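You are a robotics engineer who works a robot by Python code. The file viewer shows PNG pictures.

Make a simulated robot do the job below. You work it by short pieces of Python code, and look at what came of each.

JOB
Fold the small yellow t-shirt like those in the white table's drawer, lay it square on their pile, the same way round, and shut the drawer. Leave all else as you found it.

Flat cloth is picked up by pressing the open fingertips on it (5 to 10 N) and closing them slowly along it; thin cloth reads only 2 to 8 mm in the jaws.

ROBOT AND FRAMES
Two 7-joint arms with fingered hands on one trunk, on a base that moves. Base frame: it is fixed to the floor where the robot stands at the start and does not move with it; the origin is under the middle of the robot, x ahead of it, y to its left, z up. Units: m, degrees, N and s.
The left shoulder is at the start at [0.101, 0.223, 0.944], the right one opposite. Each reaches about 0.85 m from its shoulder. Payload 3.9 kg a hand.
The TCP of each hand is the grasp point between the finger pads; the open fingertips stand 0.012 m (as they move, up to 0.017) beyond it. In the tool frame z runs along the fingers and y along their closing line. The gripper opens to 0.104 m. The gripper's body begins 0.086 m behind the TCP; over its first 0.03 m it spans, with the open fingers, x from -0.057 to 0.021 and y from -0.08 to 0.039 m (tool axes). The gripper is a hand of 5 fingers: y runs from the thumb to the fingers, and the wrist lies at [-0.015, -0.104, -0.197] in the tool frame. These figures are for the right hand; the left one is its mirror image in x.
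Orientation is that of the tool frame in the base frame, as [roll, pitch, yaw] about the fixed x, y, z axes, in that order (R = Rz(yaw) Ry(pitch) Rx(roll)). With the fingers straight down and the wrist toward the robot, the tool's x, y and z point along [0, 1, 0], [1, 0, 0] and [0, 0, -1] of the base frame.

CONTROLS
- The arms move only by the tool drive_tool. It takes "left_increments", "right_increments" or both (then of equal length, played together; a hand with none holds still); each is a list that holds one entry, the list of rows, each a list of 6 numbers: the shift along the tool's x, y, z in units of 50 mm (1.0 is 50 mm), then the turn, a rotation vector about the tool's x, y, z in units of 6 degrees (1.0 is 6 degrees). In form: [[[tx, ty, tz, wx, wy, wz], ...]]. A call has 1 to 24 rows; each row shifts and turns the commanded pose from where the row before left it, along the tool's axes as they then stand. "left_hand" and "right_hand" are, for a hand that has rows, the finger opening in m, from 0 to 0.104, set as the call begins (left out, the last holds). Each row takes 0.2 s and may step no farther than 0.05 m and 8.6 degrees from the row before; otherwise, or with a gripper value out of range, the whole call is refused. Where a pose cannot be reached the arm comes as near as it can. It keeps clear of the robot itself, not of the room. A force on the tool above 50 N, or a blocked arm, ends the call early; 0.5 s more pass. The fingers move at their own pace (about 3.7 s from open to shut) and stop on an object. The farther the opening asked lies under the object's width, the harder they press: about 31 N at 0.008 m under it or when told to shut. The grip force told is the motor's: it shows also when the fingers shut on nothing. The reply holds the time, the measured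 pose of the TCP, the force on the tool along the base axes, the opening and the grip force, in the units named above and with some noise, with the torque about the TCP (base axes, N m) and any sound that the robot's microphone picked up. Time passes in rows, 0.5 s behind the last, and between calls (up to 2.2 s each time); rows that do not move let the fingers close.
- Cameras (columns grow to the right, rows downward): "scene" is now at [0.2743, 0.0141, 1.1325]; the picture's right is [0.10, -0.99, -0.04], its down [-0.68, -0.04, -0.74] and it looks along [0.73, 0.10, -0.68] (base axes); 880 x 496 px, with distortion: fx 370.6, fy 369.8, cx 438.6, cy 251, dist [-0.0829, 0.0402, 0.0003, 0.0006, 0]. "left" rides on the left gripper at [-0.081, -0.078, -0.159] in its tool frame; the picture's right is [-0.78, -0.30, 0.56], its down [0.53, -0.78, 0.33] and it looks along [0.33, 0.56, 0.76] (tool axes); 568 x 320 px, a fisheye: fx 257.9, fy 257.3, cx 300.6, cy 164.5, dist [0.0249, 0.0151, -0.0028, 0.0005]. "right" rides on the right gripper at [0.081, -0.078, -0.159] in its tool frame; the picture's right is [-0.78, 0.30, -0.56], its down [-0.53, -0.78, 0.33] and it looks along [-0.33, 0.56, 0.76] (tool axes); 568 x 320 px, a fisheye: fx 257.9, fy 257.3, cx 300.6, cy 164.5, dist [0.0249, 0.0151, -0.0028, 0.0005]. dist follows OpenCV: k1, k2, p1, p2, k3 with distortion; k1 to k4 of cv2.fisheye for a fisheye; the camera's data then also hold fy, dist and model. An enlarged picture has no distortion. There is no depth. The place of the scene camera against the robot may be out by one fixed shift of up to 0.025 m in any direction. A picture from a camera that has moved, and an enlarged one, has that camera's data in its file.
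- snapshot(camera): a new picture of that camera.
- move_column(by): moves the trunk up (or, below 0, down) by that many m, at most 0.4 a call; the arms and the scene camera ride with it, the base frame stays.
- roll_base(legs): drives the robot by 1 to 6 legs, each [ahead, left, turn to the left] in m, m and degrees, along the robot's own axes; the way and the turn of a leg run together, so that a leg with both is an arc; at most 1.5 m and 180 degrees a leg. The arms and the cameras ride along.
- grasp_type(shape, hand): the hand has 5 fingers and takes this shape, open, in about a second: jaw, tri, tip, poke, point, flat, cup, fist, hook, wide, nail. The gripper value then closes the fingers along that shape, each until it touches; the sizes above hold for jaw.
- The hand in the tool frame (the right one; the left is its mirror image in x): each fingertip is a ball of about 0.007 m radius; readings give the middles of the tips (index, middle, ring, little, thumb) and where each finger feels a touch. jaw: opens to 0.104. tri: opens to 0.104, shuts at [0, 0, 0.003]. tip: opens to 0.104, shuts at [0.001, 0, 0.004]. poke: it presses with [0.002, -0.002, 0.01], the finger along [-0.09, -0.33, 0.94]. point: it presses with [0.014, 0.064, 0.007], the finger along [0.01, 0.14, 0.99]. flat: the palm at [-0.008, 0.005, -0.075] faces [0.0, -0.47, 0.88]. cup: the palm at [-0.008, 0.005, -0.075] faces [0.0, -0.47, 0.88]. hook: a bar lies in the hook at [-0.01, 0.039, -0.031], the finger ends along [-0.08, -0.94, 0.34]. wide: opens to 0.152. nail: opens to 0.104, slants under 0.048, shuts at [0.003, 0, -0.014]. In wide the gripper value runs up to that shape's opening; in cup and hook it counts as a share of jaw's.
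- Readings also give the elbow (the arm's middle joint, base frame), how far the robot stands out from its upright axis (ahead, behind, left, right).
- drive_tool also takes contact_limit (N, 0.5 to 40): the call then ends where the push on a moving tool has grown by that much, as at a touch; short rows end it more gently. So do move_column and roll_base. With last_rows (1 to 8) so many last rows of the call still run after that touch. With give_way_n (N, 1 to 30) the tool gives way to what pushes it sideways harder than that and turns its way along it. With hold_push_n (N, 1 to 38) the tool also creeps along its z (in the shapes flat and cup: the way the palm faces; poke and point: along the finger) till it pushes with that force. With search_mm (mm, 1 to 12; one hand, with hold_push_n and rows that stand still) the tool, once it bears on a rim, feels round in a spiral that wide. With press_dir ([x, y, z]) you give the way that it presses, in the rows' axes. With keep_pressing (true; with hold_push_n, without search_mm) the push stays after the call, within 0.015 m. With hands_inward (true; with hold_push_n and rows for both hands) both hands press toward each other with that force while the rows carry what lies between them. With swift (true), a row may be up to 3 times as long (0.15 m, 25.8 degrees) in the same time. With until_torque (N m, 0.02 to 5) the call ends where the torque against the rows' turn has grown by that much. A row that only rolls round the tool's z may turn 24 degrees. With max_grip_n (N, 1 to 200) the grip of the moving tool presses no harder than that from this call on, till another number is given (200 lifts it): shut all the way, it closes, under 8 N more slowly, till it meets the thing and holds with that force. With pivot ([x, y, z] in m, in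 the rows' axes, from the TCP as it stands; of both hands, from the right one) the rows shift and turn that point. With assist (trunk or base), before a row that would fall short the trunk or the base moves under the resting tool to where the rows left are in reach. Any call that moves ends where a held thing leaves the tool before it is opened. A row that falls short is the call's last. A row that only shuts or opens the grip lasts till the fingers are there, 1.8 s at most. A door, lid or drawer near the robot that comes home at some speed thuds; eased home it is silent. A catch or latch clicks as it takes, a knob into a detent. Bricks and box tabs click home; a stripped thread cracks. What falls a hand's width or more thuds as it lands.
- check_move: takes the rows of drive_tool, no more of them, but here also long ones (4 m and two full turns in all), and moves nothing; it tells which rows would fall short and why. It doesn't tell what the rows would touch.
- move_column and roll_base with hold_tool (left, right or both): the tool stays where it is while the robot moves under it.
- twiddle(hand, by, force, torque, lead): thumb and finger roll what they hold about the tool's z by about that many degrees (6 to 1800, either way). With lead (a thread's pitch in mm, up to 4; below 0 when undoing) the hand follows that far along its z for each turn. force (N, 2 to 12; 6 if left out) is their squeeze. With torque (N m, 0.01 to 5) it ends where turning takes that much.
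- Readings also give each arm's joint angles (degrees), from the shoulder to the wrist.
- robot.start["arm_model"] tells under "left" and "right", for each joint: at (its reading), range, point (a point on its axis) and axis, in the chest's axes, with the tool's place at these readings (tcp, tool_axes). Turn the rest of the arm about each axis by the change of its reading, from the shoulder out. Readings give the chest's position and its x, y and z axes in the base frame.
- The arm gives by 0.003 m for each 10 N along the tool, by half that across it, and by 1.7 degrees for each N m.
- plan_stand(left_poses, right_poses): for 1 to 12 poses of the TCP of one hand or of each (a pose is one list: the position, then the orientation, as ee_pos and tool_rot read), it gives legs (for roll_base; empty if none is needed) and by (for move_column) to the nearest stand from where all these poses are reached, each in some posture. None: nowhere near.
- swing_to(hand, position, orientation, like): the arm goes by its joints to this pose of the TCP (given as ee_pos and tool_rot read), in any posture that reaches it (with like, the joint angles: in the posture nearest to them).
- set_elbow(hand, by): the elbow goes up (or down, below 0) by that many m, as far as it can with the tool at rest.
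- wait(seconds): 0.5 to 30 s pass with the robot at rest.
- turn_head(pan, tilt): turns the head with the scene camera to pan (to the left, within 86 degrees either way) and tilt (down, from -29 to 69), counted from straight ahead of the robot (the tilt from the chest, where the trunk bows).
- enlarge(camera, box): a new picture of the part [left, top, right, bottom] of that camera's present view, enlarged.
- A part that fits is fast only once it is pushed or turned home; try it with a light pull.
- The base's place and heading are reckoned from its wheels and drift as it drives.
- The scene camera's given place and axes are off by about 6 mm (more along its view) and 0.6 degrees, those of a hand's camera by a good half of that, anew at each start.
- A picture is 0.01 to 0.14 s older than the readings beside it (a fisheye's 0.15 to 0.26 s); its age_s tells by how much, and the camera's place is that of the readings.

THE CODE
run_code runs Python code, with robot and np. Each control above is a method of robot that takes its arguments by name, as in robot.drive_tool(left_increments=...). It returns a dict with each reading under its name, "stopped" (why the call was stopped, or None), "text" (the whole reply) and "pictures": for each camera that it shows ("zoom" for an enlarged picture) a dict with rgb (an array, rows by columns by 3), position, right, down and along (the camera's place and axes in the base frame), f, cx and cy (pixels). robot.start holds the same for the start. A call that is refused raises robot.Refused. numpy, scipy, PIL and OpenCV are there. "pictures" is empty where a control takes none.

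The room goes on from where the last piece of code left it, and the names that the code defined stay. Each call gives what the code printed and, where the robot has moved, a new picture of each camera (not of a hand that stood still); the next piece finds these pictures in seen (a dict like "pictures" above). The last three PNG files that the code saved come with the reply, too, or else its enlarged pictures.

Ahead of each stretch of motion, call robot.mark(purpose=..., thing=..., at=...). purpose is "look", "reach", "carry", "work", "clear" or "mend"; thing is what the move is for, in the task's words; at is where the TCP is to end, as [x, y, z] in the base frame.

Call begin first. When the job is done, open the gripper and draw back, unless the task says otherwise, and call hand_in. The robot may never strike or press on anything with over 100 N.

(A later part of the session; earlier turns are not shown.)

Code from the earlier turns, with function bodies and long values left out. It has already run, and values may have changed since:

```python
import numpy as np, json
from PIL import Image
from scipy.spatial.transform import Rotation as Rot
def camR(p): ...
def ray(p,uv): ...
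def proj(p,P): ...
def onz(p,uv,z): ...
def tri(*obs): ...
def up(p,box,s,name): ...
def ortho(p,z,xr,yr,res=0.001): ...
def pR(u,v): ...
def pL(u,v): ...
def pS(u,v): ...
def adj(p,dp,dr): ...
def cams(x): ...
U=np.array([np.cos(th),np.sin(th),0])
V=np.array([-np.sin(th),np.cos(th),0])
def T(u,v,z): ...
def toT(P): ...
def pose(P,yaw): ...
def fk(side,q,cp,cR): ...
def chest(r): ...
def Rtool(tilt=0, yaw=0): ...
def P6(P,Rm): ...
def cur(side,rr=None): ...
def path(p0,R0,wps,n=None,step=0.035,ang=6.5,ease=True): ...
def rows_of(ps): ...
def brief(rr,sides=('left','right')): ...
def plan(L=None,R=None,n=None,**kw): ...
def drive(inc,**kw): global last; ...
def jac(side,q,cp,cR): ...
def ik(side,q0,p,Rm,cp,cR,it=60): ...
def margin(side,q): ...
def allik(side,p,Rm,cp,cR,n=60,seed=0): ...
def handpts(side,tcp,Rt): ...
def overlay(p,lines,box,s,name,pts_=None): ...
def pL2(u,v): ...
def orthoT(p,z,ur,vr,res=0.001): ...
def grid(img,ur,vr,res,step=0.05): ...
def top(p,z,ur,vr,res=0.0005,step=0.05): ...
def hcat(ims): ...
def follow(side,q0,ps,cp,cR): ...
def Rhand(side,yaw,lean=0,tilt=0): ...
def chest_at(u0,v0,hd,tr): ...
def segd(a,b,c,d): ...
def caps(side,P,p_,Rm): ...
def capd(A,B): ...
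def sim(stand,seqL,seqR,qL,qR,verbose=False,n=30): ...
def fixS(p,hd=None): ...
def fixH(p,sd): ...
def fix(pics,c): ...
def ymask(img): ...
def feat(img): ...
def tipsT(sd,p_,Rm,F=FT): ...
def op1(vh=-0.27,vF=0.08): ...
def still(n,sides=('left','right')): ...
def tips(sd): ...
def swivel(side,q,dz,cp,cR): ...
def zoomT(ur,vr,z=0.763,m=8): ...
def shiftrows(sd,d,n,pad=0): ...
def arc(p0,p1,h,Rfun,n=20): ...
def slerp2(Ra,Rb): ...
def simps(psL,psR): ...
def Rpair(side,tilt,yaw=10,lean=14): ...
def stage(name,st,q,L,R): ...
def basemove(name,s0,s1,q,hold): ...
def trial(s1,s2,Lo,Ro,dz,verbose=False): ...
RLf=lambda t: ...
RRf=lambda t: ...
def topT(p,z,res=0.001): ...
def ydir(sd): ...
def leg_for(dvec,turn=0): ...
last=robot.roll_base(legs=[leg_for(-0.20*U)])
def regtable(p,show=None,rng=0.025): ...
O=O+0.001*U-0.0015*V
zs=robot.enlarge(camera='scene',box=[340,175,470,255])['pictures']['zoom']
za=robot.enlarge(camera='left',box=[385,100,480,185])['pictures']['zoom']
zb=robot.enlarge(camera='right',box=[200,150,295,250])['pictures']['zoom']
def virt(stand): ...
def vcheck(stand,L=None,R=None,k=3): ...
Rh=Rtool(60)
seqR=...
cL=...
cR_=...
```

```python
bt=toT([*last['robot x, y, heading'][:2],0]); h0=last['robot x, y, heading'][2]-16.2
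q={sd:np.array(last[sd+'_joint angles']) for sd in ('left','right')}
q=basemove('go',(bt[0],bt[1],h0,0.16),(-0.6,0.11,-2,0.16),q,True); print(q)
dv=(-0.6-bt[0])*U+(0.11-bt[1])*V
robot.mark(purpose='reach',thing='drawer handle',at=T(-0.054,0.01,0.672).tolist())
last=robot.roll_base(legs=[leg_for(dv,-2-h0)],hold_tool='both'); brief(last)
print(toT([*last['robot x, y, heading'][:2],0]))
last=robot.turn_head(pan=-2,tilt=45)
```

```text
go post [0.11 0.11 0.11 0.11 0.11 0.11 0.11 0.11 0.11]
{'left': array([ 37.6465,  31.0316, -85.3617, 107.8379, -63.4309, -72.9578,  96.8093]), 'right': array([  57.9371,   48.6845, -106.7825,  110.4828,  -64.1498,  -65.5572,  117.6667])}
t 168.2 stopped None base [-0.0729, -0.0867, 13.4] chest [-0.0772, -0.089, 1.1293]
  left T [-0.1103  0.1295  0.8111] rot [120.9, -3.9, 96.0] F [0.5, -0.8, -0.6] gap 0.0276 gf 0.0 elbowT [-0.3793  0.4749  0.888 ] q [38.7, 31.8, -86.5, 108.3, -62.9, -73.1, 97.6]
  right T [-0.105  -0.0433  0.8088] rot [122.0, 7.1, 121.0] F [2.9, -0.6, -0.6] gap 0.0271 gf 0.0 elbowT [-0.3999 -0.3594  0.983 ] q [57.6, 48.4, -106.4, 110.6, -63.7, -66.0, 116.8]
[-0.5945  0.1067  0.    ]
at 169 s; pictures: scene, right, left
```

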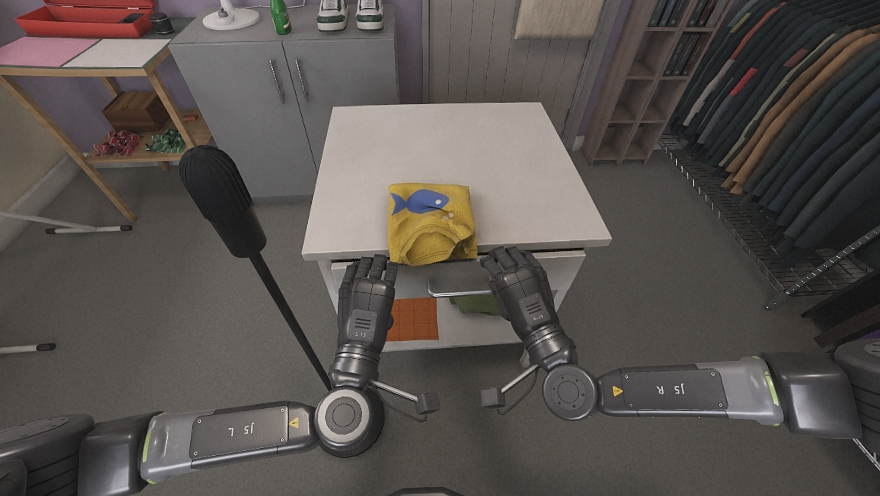

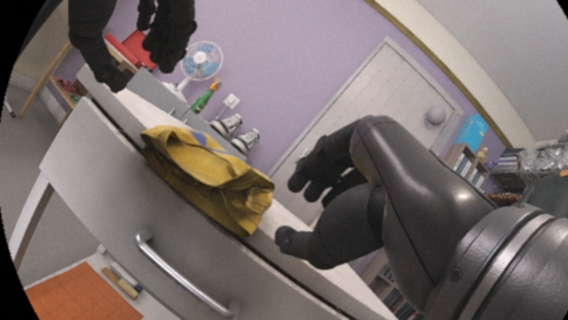

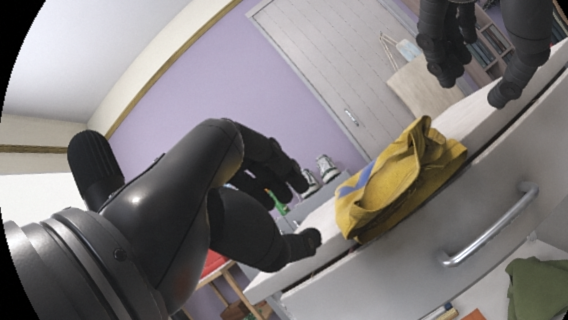

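```python
S8=dict(seen)
zs=robot.enlarge(camera='scene',box=[290,90,620,310])['pictures']['zoom']
x_=regtable(fixS(zs))
def handleL(du): return [T(0.004-du,0.065,0.675),T(-0.030-du,0.065,0.675),T(-0.030-du,-0.063,0.675),T(0.004-du,-0.063,0.675)]
TB=[T(0,0.309,0.76),T(0,-0.309,0.76),T(0.56,-0.309,0.76),T(0.56,0.309,0.76),T(0,0.309,0.76)]
overlay(fixS(zs),[handleL(0.028),TB],(0,0,880,497),2,'a.png')
overlay(fix(S8,'right'),[handleL(0.028),TB[:2]],(60,60,320,320),4,'b.png')
overlay(fix(S8,'left'),[handleL(0.028),TB[:2]],(230,60,568,320),4,'c.png')
```

```text
du,dv (mm), deg [ 5.02 -6.56 -0.18] {(-1, 0): 27, (1, 0): 30, (0, 1): 40, (0, -1): 40}
at 169 s; pictures: a.png, b.png, c.png
```

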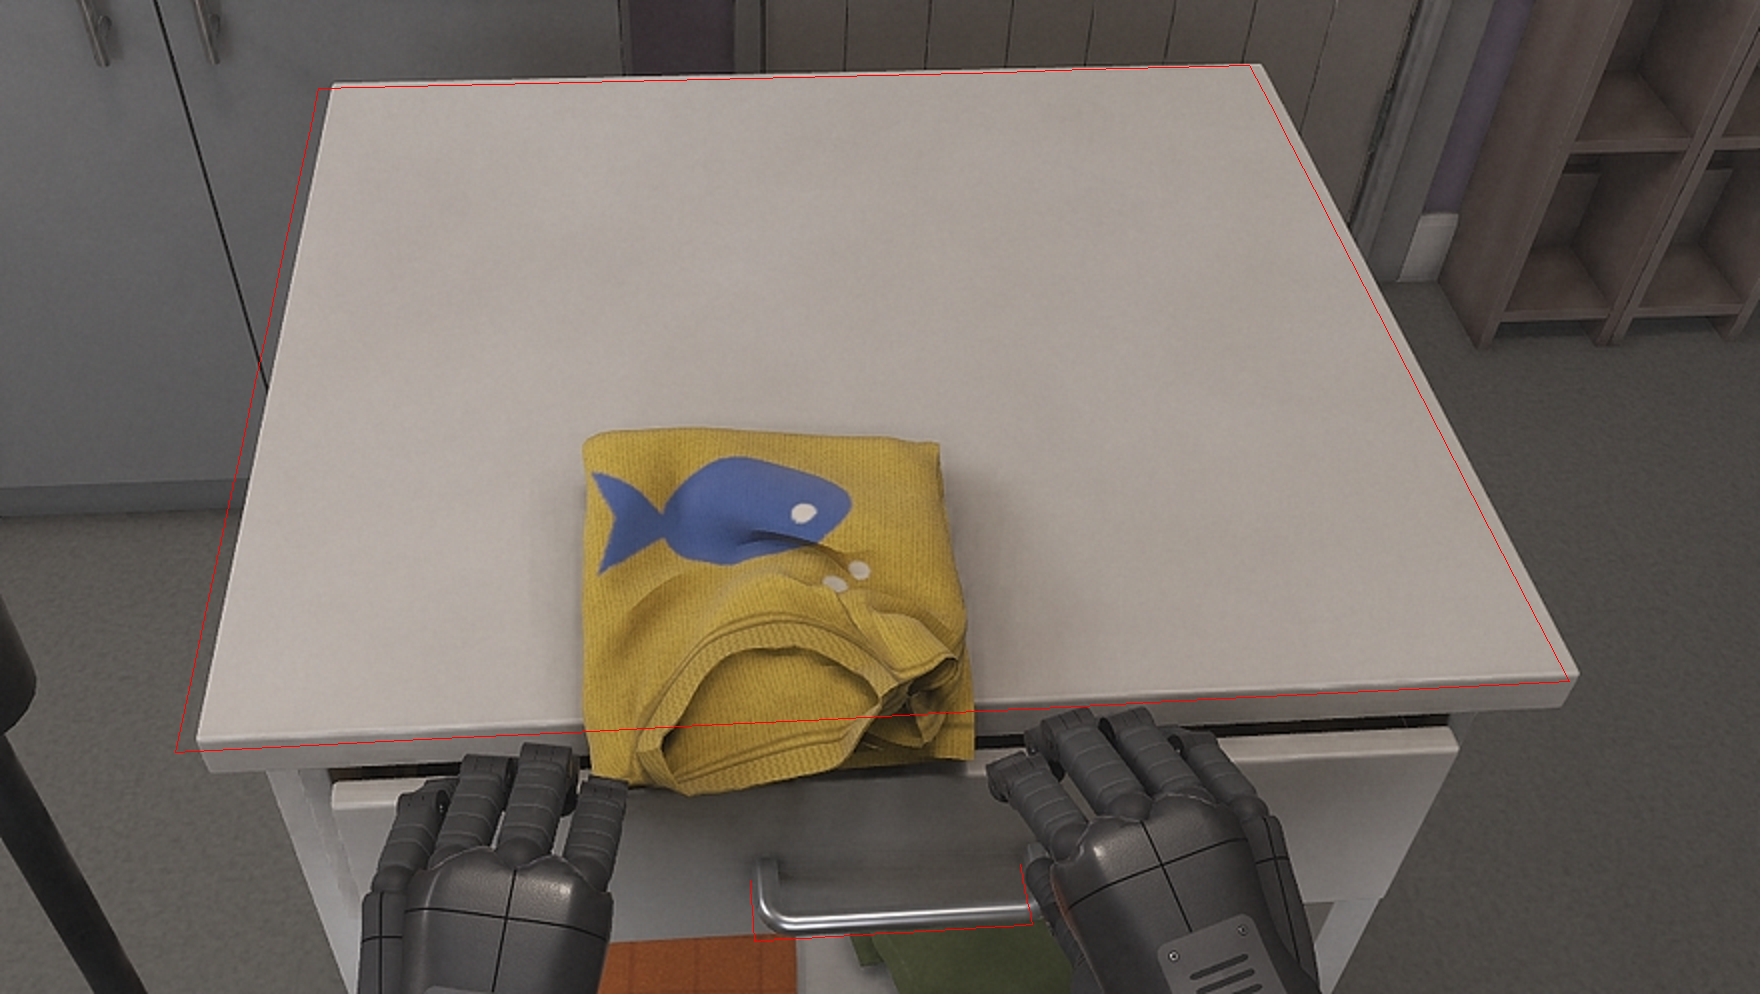

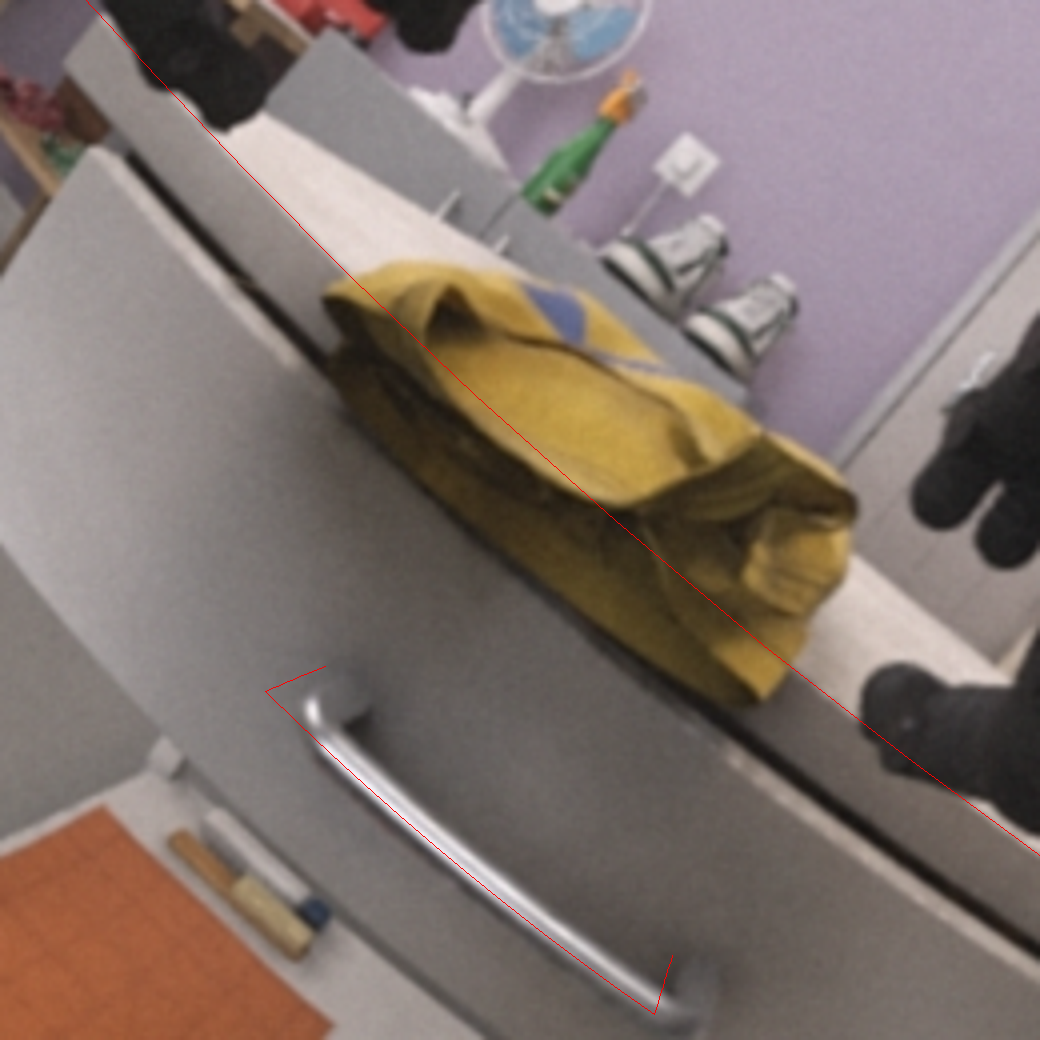

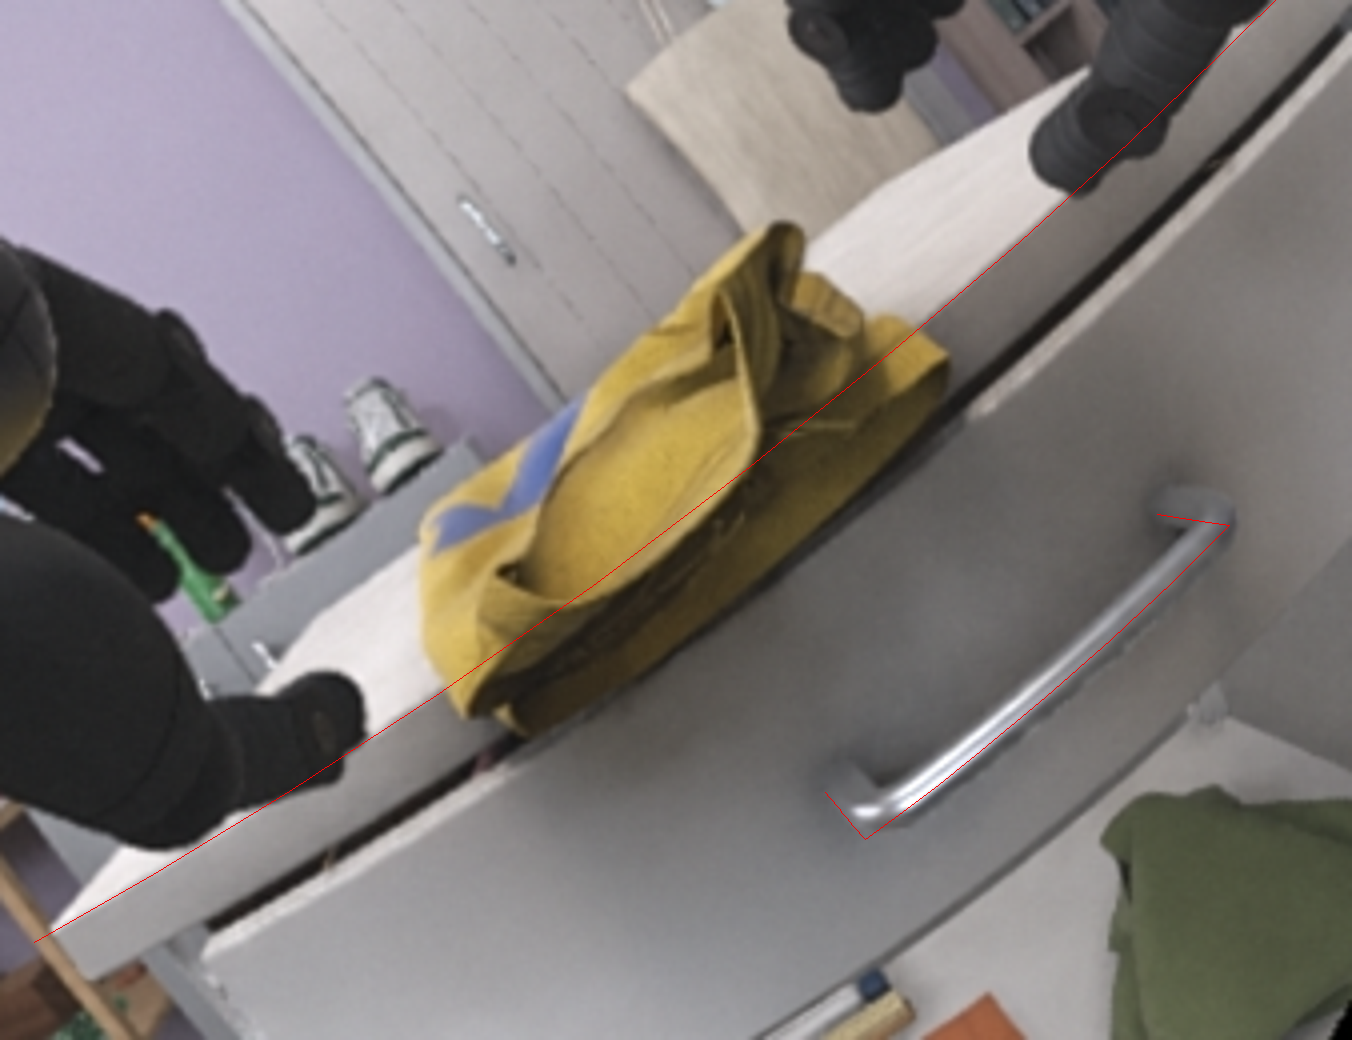

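```python
O=O+0.005*U-0.007*V
pr_=fix(S8,'right'); pl_=fix(S8,'left'); ps_=fixS(zs)
fR=lambda u,v:(pr_,((u+.5)/4-.5+60,(v+.5)/4-.5+60)); fL=lambda u,v:(pl_,((u+.5)/4-.5+230,(v+.5)/4-.5+60)); fS=lambda u,v:(ps_,((u+.5)/2-.5,(v+.5)/2-.5))
X,e=tri(fR(315,725),fL(872,815),fS(775,917)); print('left bend',toT(X),e)
X,e=tri(fR(352,690),fL(845,780),fS(767,860)); print('left root',toT(X),e)
X,e=tri(fR(765,700),fL(948,358),fS(973,760)); print('hem right corner',toT(X),e)
X,e=tri(fR(325,297),fL(472,715),fS(600,785)); print('shoulder left corner',toT(X),e)
X,e=tri(fR(855,505),fL(790,228),fS(957,660)); print('loop',toT(X),e)
X,e=tri(fR(765,432),fL(720,290),fS(885,695)); print('collar tip R',toT(X),e)
print('post',[toT(onz(fixS(S8['scene']),(208,150),1.055))])
```

```text
left bend [-0.0437  0.0627  0.6671] [0.0017 0.0032 0.0017]
left root [-0.0129  0.0642  0.6669] [0.0011 0.0007 0.0013]
hem right corner [-0.0252 -0.0275  0.752 ] [0.0022 0.0014 0.0012]
shoulder left corner [-0.0322  0.137   0.7557] [0.0002 0.0013 0.0014]
loop [-0.0171 -0.0144  0.8083] [0.0008 0.0016 0.0011]
collar tip R [-0.0339  0.0171  0.8079] [0.0015 0.0019 0.0009]
post [array([-0.0877,  0.3275,  1.055 ])]
at 169 s; pictures: none, as the robot has not moved
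```

```python
for zz_ in (0.667,0.673): print(zz_,toT(onz(*fS(900,921),zz_)),toT(onz(*fR(470,880),zz_)),toT(onz(*fL(1050,680),zz_)))
Rh=Rtool(60); hz=Rh[:,2]; HB=T(-0.051,0.008,0.672)
pr,Rr=cur('right')
psR=path(pr,Rr,[(T(-0.125,-0.015,0.75),Rtool(59,6)),(HB-0.04*hz,Rh)],n=10)
inc,res,ok=simps([cur('left')]*11,psR)
if ok:
    robot.mark(purpose='reach',thing='drawer handle',at=HB.tolist())
    drive({'right_increments':inc['right_increments']},right_hand=0.033)
    overlay(fixH(robot.snapshot(camera='right')['pictures']['right'],'right'),[[HB+0.057*V,HB-0.07*V]],(120,100,380,320),4,'b.png')
```

```text
0.667 [-0.0514  0.0036  0.667 ] [-0.0514  0.0017  0.667 ] [-0.0441  0.0044  0.667 ]
0.673 [-0.0553  0.0044  0.673 ] [-0.0615  0.0015  0.673 ] [-0.0542  0.0076  0.673 ]
err [0. 0.] min margins L,R, arm-arm, post [36.0297 33.7932  0.0175  0.1123] end q [ 39.  32. -86. 108. -63. -73.  98.] [  44.   23. -102.   78.  -63.  -80.  127.] elbowL [-0.3851  0.4808  0.8889]
every row is in reach
t 172.5 stopped None base [-0.0728, -0.0868, 13.4] chest [-0.0774, -0.0885, 1.1298]
  right T [-0.0857  0.0097  0.6926] rot [120.2, 0.1, 106.4] F [2.7, -0.7, -0.5] gap 0.0322 gf 0.1 elbowT [-0.3903 -0.2338  0.885 ] q [43.5, 23.6, -101.9, 78.8, -63.3, -80.3, 126.6]
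  | right joints allow a turn about the tool's z of: [90.0, -220.0]
at 172 s; pictures: scene, right, b.png
```

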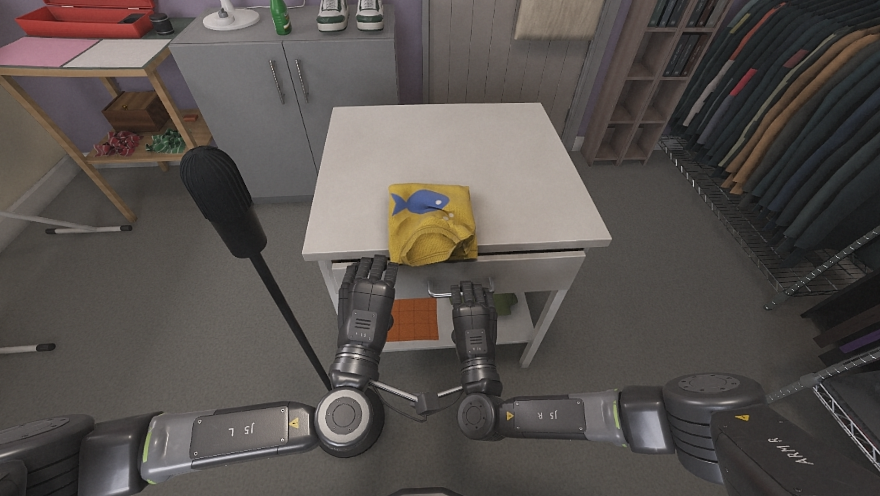

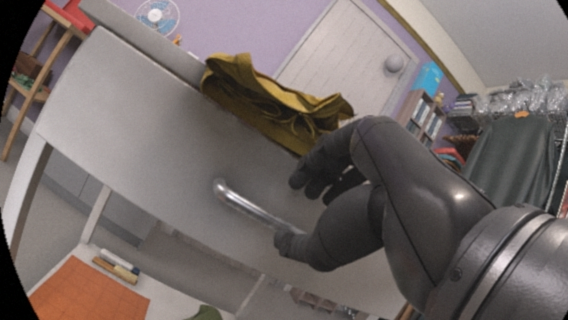

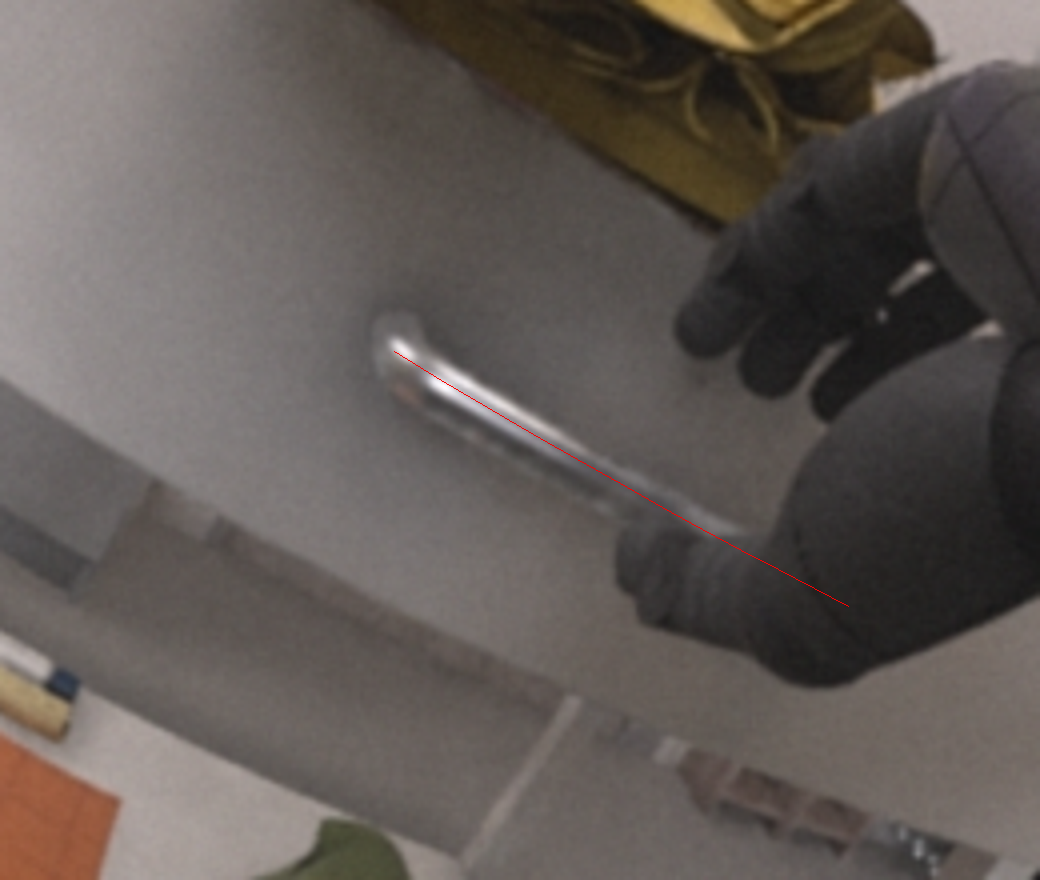

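```python
HB=T(-0.052,0.008,0.672)
drive(plan(R=[(HB+0.005*hz,Rh)],n=5),contact_limit=8)
drive(still(1,['right']),right_hand=0.0)
p0,R0=cur('right')
psR=path(p0,R0,[(T(-0.335,toT(p0)[1],p0[2]),R0)],n=20)
inc,res,ok=simps([cur('left')]*21,psR)
touch=last.get('right_touch'); print(touch)
```

```text
t 174.6 stopped None base [-0.0728, -0.0868, 13.4] chest [-0.0773, -0.0882, 1.1298]
  right T [-0.0475  0.0075  0.6695] rot [119.9, 0.0, 106.1] F [2.9, -1.1, -0.8] gap 0.0322 gf 0.1 elbowT [-0.3819 -0.205   0.879 ] q [43.8, 18.3, -100.6, 65.2, -64.0, -75.4, 133.6]
  | right joints allow a turn about the tool's z of: [100.0, -130.0]
t 176.9 stopped None base [-0.0727, -0.0867, 13.4] chest [-0.0756, -0.0877, 1.1297]
  right T [-0.0453  0.0072  0.6664] rot [120.1, 0.8, 106.1] F [9.1, 2.4, -1.4] gap 0.0002 gf 30.7 elbowT [-0.3813 -0.2031  0.879 ] q [43.8, 18.1, -100.7, 64.5, -64.0, -75.1, 133.3]
  | left_mean force: [0.13, -0.83, -0.35]
  | right_mean force: [4.48, -0.45, -0.54]
  | right_touch: [[0.0068, 0.0034, -0.005], [-0.0093, 0.0012, -0.003], [-0.0272, 0.0019, -0.0043], [-0.0421, 0.0039, -0.0105], [0.0009, -0.0057, -0.0062]]
  | right joints allow a turn about the tool's z of: [100.0, -130.0]
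err [0.     0.0002] min margins L,R, arm-arm, post [35.9905  9.3612  0.08    0.1112] end q [ 39.  32. -86. 108. -63. -73.  98.] [  22.   28. -113.   93.  -82. -106.  118.] elbowL [-0.384   0.4819  0.8887]
every row is in reach
[[0.0068, 0.0034, -0.005], [-0.0093, 0.0012, -0.003], [-0.0272, 0.0019, -0.0043], [-0.0421, 0.0039, -0.0105], [0.0009, -0.0057, -0.0062]]
at 177 s; pictures: scene, right
```

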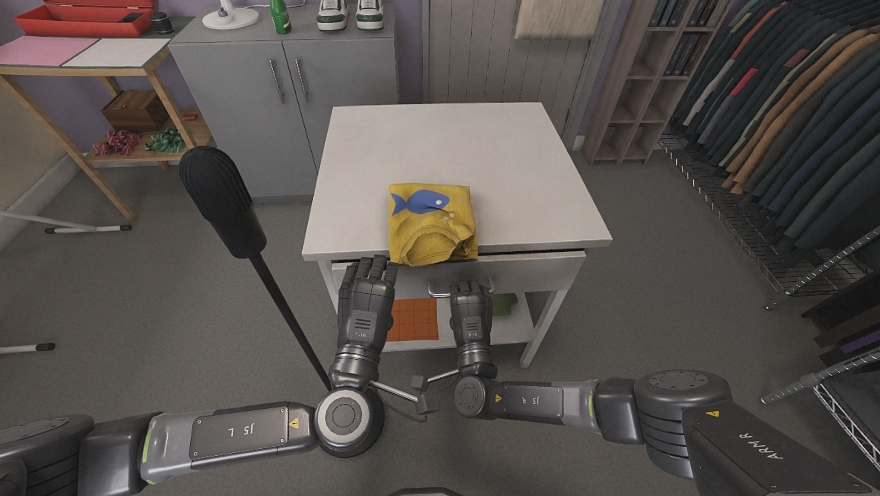

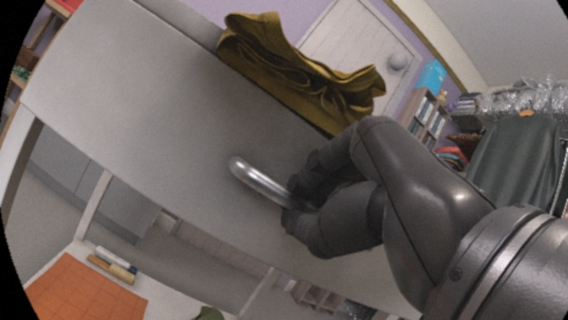

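```python
robot.mark(purpose='work',thing='drawer',at=T(-0.355,0.008,0.667).tolist())
drive({'right_increments':inc['right_increments']},give_way_n=8)
p1,R1=cur('right')
drive(plan(R=[(p1-0.04*U,R1)],n=5,ease=False),contact_limit=8)
```

```text
t 181.3 stopped None base [-0.0728, -0.0867, 13.4] chest [-0.0764, -0.0878, 1.1298]
  right T [-0.3291  0.0084  0.6654] rot [119.9, 0.8, 106.2] F [18.1, 7.1, -1.6] gap 0.0 gf 30.7 elbowT [-0.5159 -0.2577  0.84  ] q [18.7, 29.2, -107.0, 92.3, -85.6, -101.3, 117.7]
  | right_touch: [[0.0062, 0.0046, -0.0052], [-0.0099, 0.002, -0.0027], [-0.0265, 0.0038, -0.0046], [-0.0434, 0.0052, -0.0111], [-0.0003, -0.0056, -0.0057]]
  | right joints allow a turn about the tool's z of: [80.0, -250.0]
t 183.3 stopped stopped in row 5 (right hand): the force on the tool changed by as much as was asked; the commanded pose now lies on the row's line, as far along as the tool got base [-0.0731, -0.0868, 13.4] chest [-0.0776, -0.0883, 1.1292]
  right T [-0.353   0.0086  0.6641] rot [119.7, 0.9, 106.1] F [10.0, 3.0, -1.0] gap 0.0 gf 31.0 elbowT [-0.5488 -0.2596  0.835 ] q [12.1, 30.0, -101.7, 92.0, -91.6, -99.1, 117.2]
  | right_touch: [[0.0051, 0.0032, -0.0046], [-0.0077, 0.0008, -0.0034], [-0.0279, 0.0041, -0.0058], [-0.0428, 0.0058, -0.0104], [0.0003, -0.004, -0.0059]]
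  | right joints allow a turn about the tool's z of: [80.0, -250.0]
  | stopped in row 5 (right hand): the force on the tool changed by as much as was asked; the commanded pose now lies on the row's line, as far along as the tool got
at 183 s; pictures: scene, right
```

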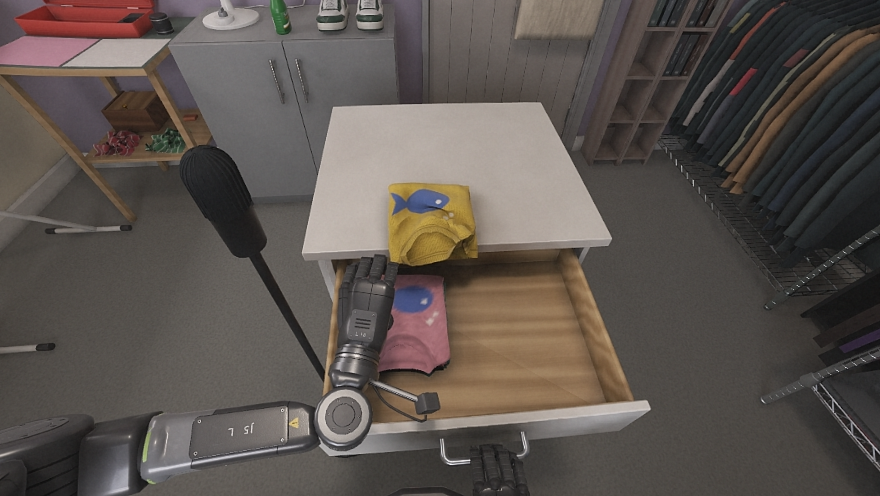

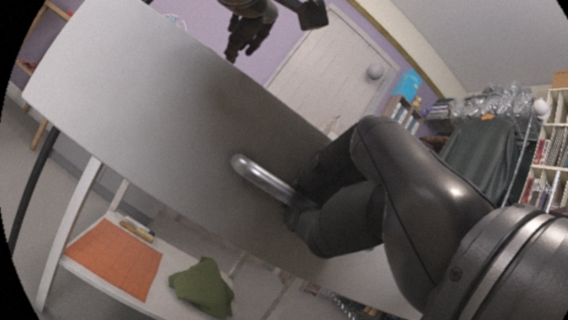

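```python
S9=dict(seen)
ur,vr=(-0.38,0.22),(-0.30,0.32)
zq=robot.enlarge(camera='scene',box=[300,170,660,470])['pictures']['zoom']
top(fixS(zq),0.656,ur,vr,0.0006).save('a.png')
Lo,Ro=(7,5),(18,12)
def thumb_pose(sd,u,v,z,tilt,gap=0.104):
    Rm=RLf(tilt) if sd=='left' else RRf(tilt)
    return (T(u,v,z)-Rm@np.array([0,-(gap/2+0.0072),0.0025]),Rm)
preL=thumb_pose('left',-0.075,0.112,0.735,60); preR=thumb_pose('right',-0.075,-0.006,0.735,60)
p1,R1=cur('right'); hz=R1[:,2]
a=[(p1-0.006*hz*k/6,R1) for k in range(7)]
a+=path(*a[-1],[(p1-0.04*hz,R1),(T(-0.395,-0.07,0.74),Rtool(57,8)),(T(-0.35,-0.11,0.835),Rtool(52,12))],n=12)[1:]
inc,res,ok=simps([cur('left')]*len(a),a); A1=a
print(toT(preL[0]),toT(preR[0]))
```

```text
err [0. 0.] min margins L,R, arm-arm, post [35.9923  5.0187  0.1165  0.1118] end q [ 39.  32. -86. 108. -63. -73.  98.] [  26.   77. -109.  139.  -91.  -79.  119.] elbowL [-0.3853  0.4817  0.8887]
every row is in reach
[-0.0478  0.105   0.7872] [-0.0489  0.0118  0.7851]
at 183 s; pictures: scene, a.png
```

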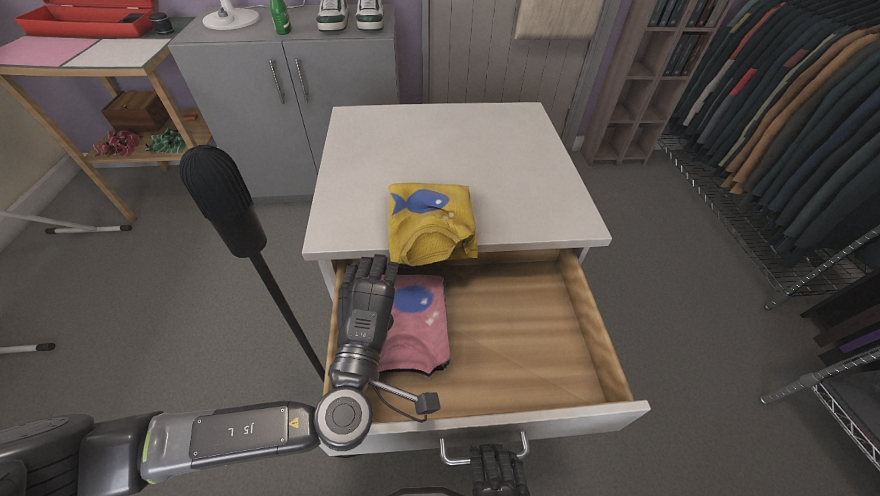

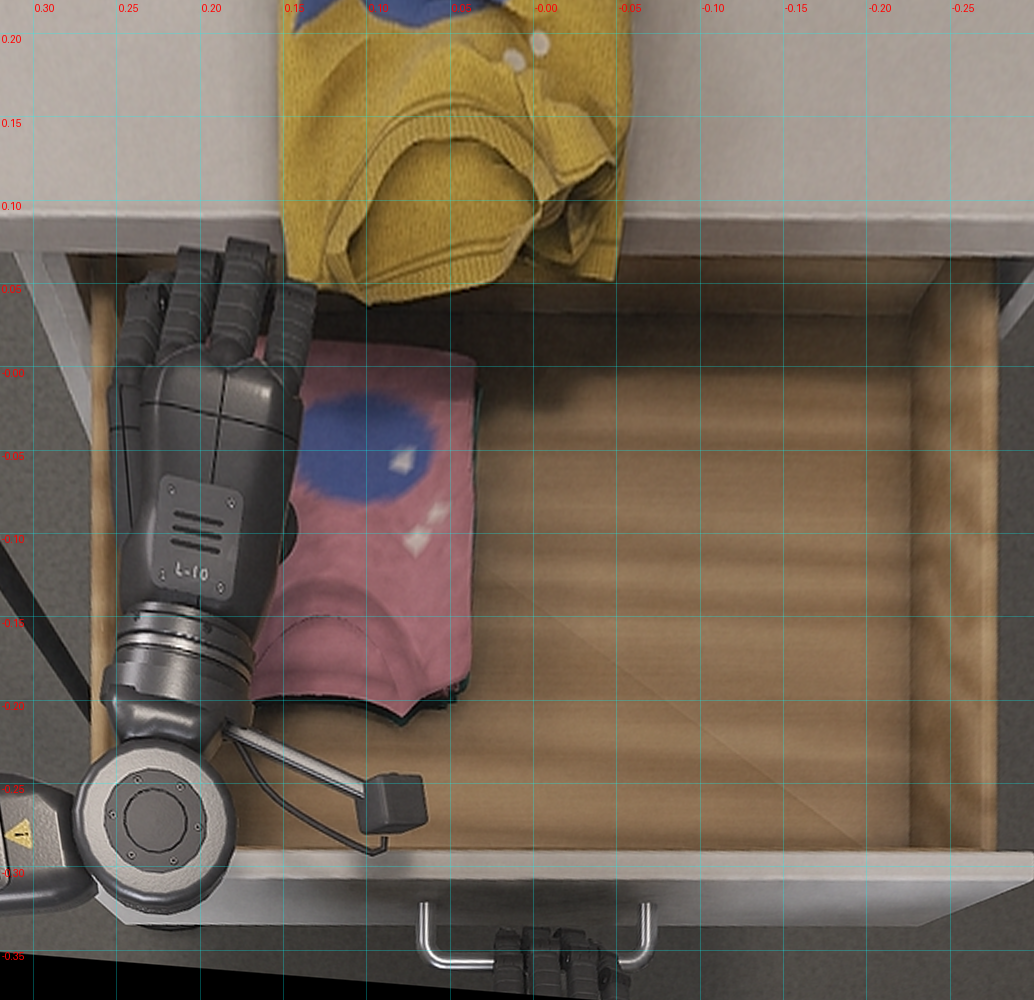

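```python
Lo,Ro=(0,10),(4,22)
vL,vR=0.110,-0.008
preL=thumb_pose('left',-0.085,vL,0.742,58); preR=thumb_pose('right',-0.085,vR,0.742,58)
robot.mark(purpose='clear',thing='drawer handle',at=A1[-1][0].tolist())
drive({'right_increments':[rows_of(A1)]},right_hand=0.035)
pl,Rl=cur('left'); pr,Rr=cur('right')
psL=path(pl,Rl,[preL],n=14)
psR=path(pr,Rr,[(T(-0.2,-0.06,0.84),Rpair('right',54,8,14)),preR],n=14)
inc,res,ok=simps(psL,psR)
cp,cR=chest(last)
for sd,ps in (('left',psL),('right',psR)):
    for q,e,P,p_,Rm in follow(sd,last[sd+'_joint angles'],ps,cp,cR)[::7]: print(sd,'tcp',toT(p_).round(3),'wrist',toT(P[5]).round(3),'elbow',toT(P[3]).round(3))
```

```text
t 190.5 stopped None base [-0.0728, -0.0868, 13.4] chest [-0.0786, -0.0899, 1.1301]
  right T [-0.3528 -0.1126  0.8362] rot [128.0, -0.9, 118.2] F [2.5, -0.5, -0.3] gap 0.0359 gf 0.0 elbowT [-0.5716 -0.4279  1.04  ] q [19.7, 77.5, -102.8, 139.0, -92.6, -77.7, 120.3]
  | right joints allow a turn about the tool's z of: [40.0, -80.0]
err [0.0001 0.    ] min margins L,R, arm-arm, post [36.2114  5.0456  0.0035  0.1127] end q [ 41.  24. -83.  93. -60. -68. 110.] [ 46.  42. -85.  95. -74. -47. 137.] elbowL [-0.3663  0.4377  0.8829]
every row is in reach
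left tcp [-0.116  0.136  0.812] wrist [-0.333  0.19   0.824] elbow [-0.386  0.48   0.89 ]
left tcp [-0.086  0.123  0.803] wrist [-0.303  0.174  0.815] elbow [-0.376  0.46   0.886]
left tcp [-0.056  0.11   0.794] wrist [-0.274  0.159  0.807] elbow [-0.366  0.438  0.883]
right tcp [-0.353 -0.113  0.836] wrist [-0.564 -0.173  0.875] elbow [-0.574 -0.429  1.038]
right tcp [-0.2  -0.06  0.84] wrist [-0.408 -0.136  0.874] elbow [-0.5   -0.401  0.989]
right tcp [-0.056 -0.005  0.793] wrist [-0.258 -0.1    0.804] elbow [-0.416 -0.323  0.934]
at 190 s; pictures: scene, right
```

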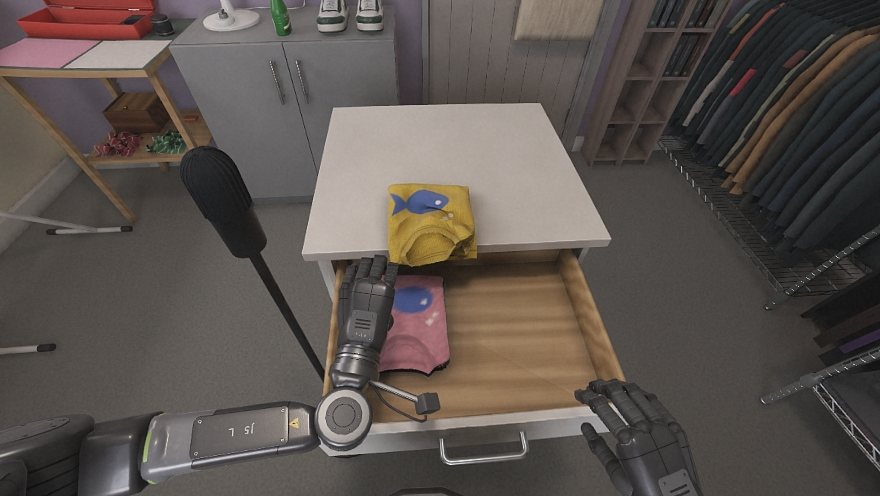

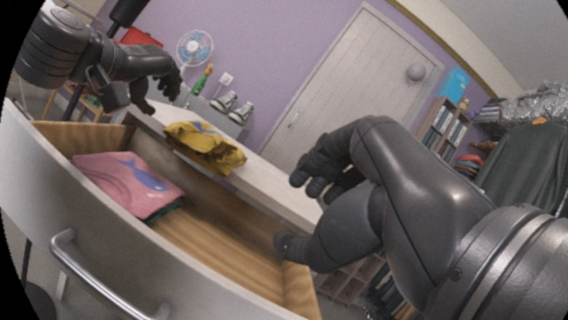

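```python
robot.mark(purpose='reach',thing='folded yellow t-shirt',at=T(0.0,vL,0.776).tolist())
drive(inc,left_hand=0.104,right_hand=0.104)
print(tips('left'));print(tips('right'))
za=robot.enlarge(camera='left',box=[290,90,500,290])['pictures']['zoom']
zb=robot.enlarge(camera='right',box=[130,90,330,300])['pictures']['zoom']
hcat([Image.fromarray(za['rgb']).resize((852,852)),Image.fromarray(zb['rgb']).resize((852,852))]).save('b.png')
```

```text
t 194.4 stopped None base [-0.0728, -0.0868, 13.4] chest [-0.077, -0.089, 1.1297]
  left T [-0.0555  0.1119  0.7928] rot [121.6, 5.3, 97.6] F [-0.1, -0.9, -0.3] gap 0.0943 gf 0.0 elbowT [-0.3649  0.4409  0.881 ] q [40.9, 24.1, -82.5, 93.9, -60.6, -68.1, 109.9]
  right T [-0.0543 -0.0047  0.7935] rot [121.4, -8.3, 127.0] F [2.8, 0.4, -0.5] gap 0.0968 gf 0.1 elbowT [-0.4131 -0.323   0.936 ] q [46.2, 41.9, -85.8, 95.7, -73.1, -47.2, 137.1]
  | left joints allow a turn about the tool's z of: [130.0, -110.0]
  | right joints allow a turn about the tool's z of: [190.0, -140.0]
[[-0.0236  0.1048  0.8415]
 [-0.0196  0.1223  0.8406]
 [-0.0191  0.1386  0.8398]
 [-0.0348  0.1566  0.8452]
 [-0.0862  0.1125  0.7422]]
[[-0.0233  0.0065  0.8407]
 [-0.016  -0.0092  0.8393]
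 [-0.0131 -0.0253  0.8407]
 [-0.0238 -0.0474  0.8451]
 [-0.0842 -0.0084  0.7431]]
at 196 s; pictures: scene, right, left, b.png
```

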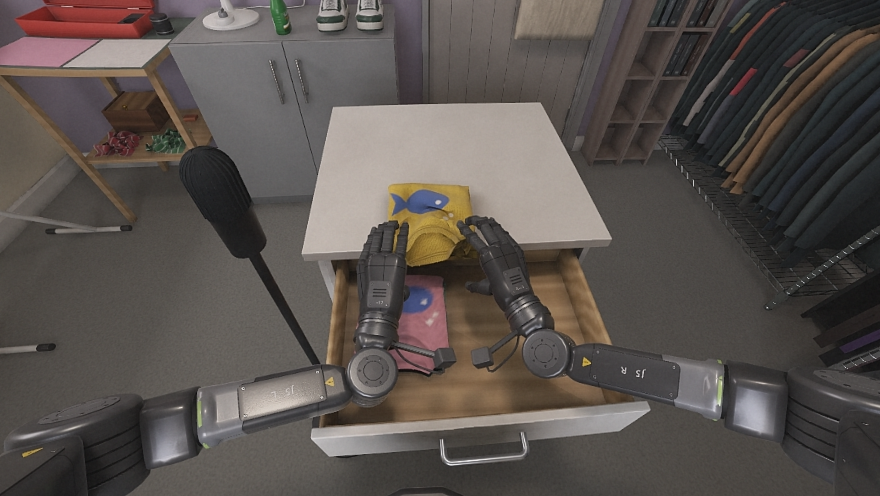

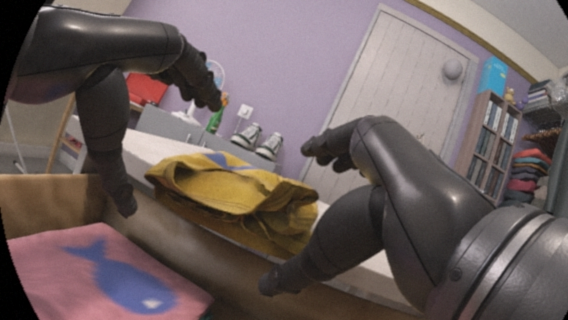

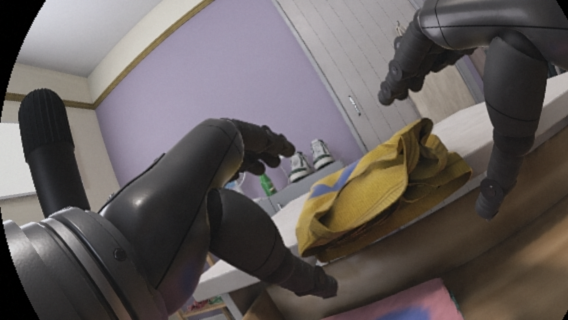

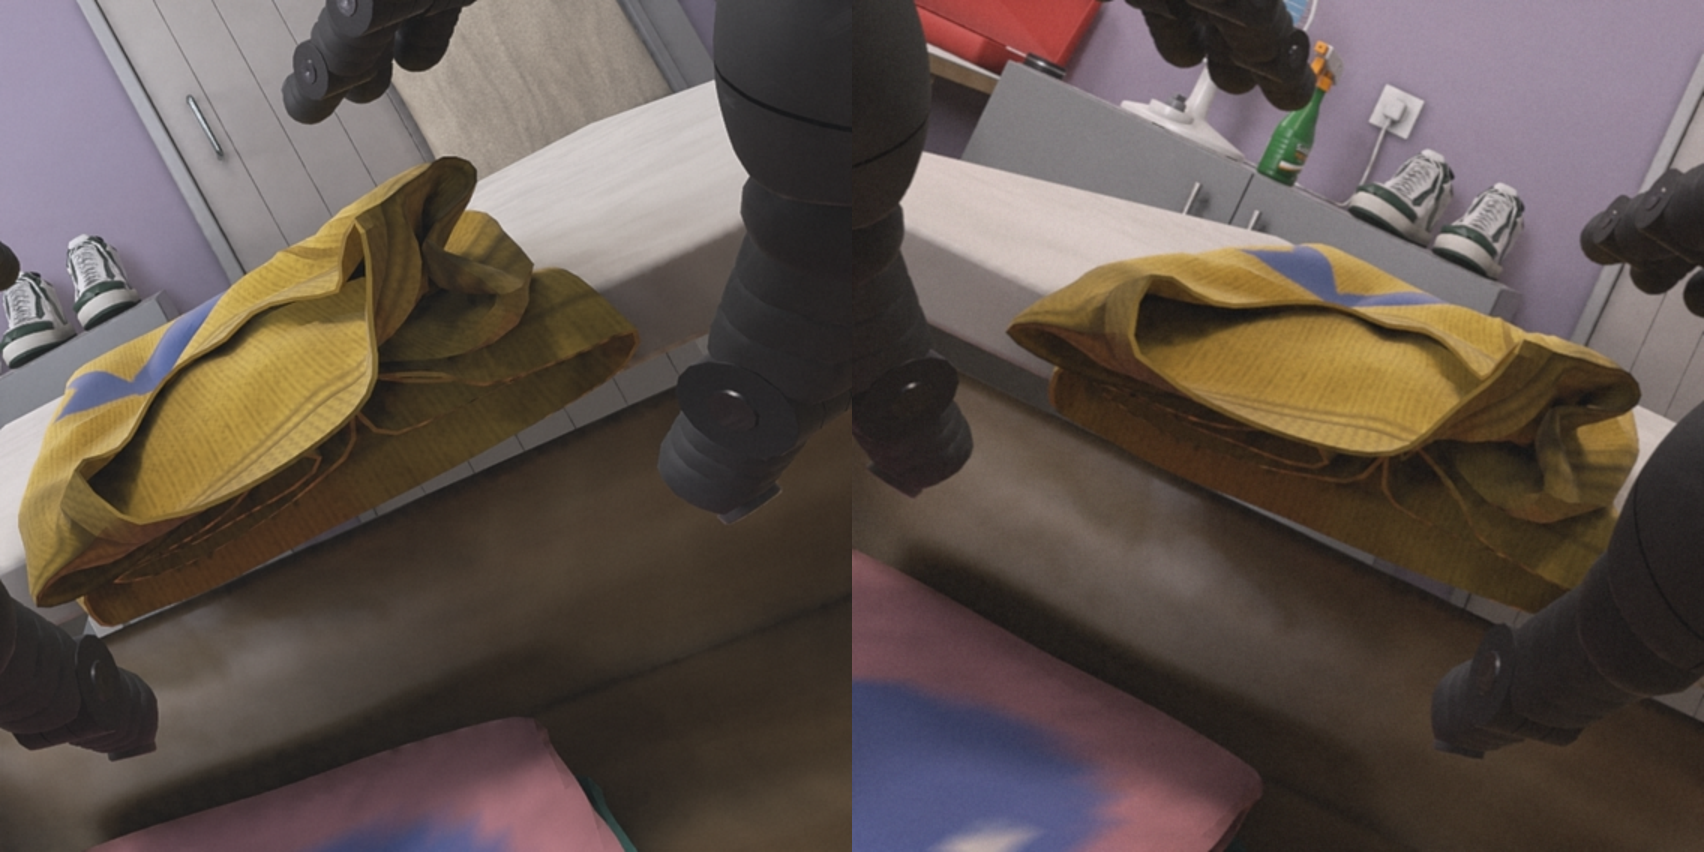

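```python
pa=fixH(za,'left'); pb=fixH(zb,'right')
gA=lambda u,v:(pa,(u/1.5,v/1.5)); gB=lambda u,v:(pb,((u-852)/1.5,v/1.5))
for nm,a_,b_ in [('hem L',(100,625),(1058,405)),('shoulder L',(38,603),(1008,330)),('collar tip R',(356,222),(1524,336)),('loop',(468,165),(1638,385)),('collar L',(85,480),(1140,300))]:
    X,e=tri(gA(*a_),gB(*b_)); print(nm,toT(X),e)
def onu(p,uv,u):
    o_,d_=ray(p,uv); t=(u-toT(o_)[0])/(d_@U); return toT(o_+t*d_)
for uv in [(200,587),(350,521),(500,440),(600,380)]: print(uv,onu(*gA(*uv),-0.015),onu(*gA(*uv),-0.025))
print('table lower edge at u=0',onu(*gA(690,342),0.0),onu(*gB(950,335),0.0),' top edge',onu(*gA(700,245),0.0),onu(*gB(960,252),0.0))
```

```text
hem L [0.0189 0.1442 0.7231] [0.0004 0.0004]
shoulder L [-0.02    0.1453  0.7501] [0.0003 0.0003]
collar tip R [-0.018   0.017   0.8071] [0.0012 0.0012]
loop [-0.0029 -0.0186  0.8068] [0.0018 0.0018]
collar L [-0.0245  0.114   0.7755] [0.0015 0.0015]
(200, 587) [-0.015   0.1012  0.7334] [-0.025   0.0994  0.737 ]
(350, 521) [-0.015   0.0553  0.7334] [-0.025   0.0555  0.7371]
(500, 440) [-0.015   0.0112  0.7371] [-0.025   0.0134  0.7406]
(600, 380) [-0.015  -0.017   0.7407] [-0.025  -0.0136  0.7441]
table lower edge at u=0 [-0.     -0.0459  0.7352] [0.     0.1725 0.7355]  top edge [ 0.     -0.0594  0.7575] [-0.      0.1807  0.7589]
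at 196 s; pictures: none, as the robot has not moved
```

```python
pr,Rr=cur('right')
def on_toolx(p,uv,pt,Rm,x=0.0):
    o_,d_=ray(p,uv); n=Rm[:,0]; t=((pt+x*n-o_)@n)/(d_@n); X=o_+t*d_; return toT(X).round(4),(Rm.T@(X-pt)).round(4)
for nm,uv,x in [('distal joint',(735,410),0.008),('tip end',(725,520),0),('tip front',(660,465),0),('tip back',(785,470),0),('shaft front',(712,330),0),('shaft back',(835,350),0),('base front',(716,100),0),('base front2',(745,190),0)]:
    print(nm,*on_toolx(pa,(uv[0]/1.5,uv[1]/1.5),pr,Rr,x))
print(last['right_fingertips'][4])
zs=robot.enlarge(camera='scene',box=[380,225,500,300])['pictures']['zoom']
Image.fromarray(zs['rgb']).save('a.png')
```

```text
distal joint [-0.0945 -0.0051  0.7542] [ 0.008  -0.0546 -0.0109]
tip end [-0.0762 -0.0029  0.7287] [ 0.     -0.0663  0.0172]
tip front [-0.0674 -0.001   0.7385] [-0.     -0.0532  0.0197]
tip back [-0.0893 -0.0095  0.7396] [ 0.     -0.0644 -0.001 ]
shaft front [-0.0857 -0.0121  0.7645] [ 0.     -0.0417 -0.012 ]
shaft back [-0.1019 -0.0175  0.7597] [ 0.     -0.0547 -0.0241]
base front [-0.0982 -0.0225  0.8008] [-0.     -0.0184 -0.0443]
base front2 [-0.0978 -0.02    0.7862] [ 0.     -0.0303 -0.0355]
[-0.0002, -0.0587, 0.0015]
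at 198 s; pictures: a.png
```

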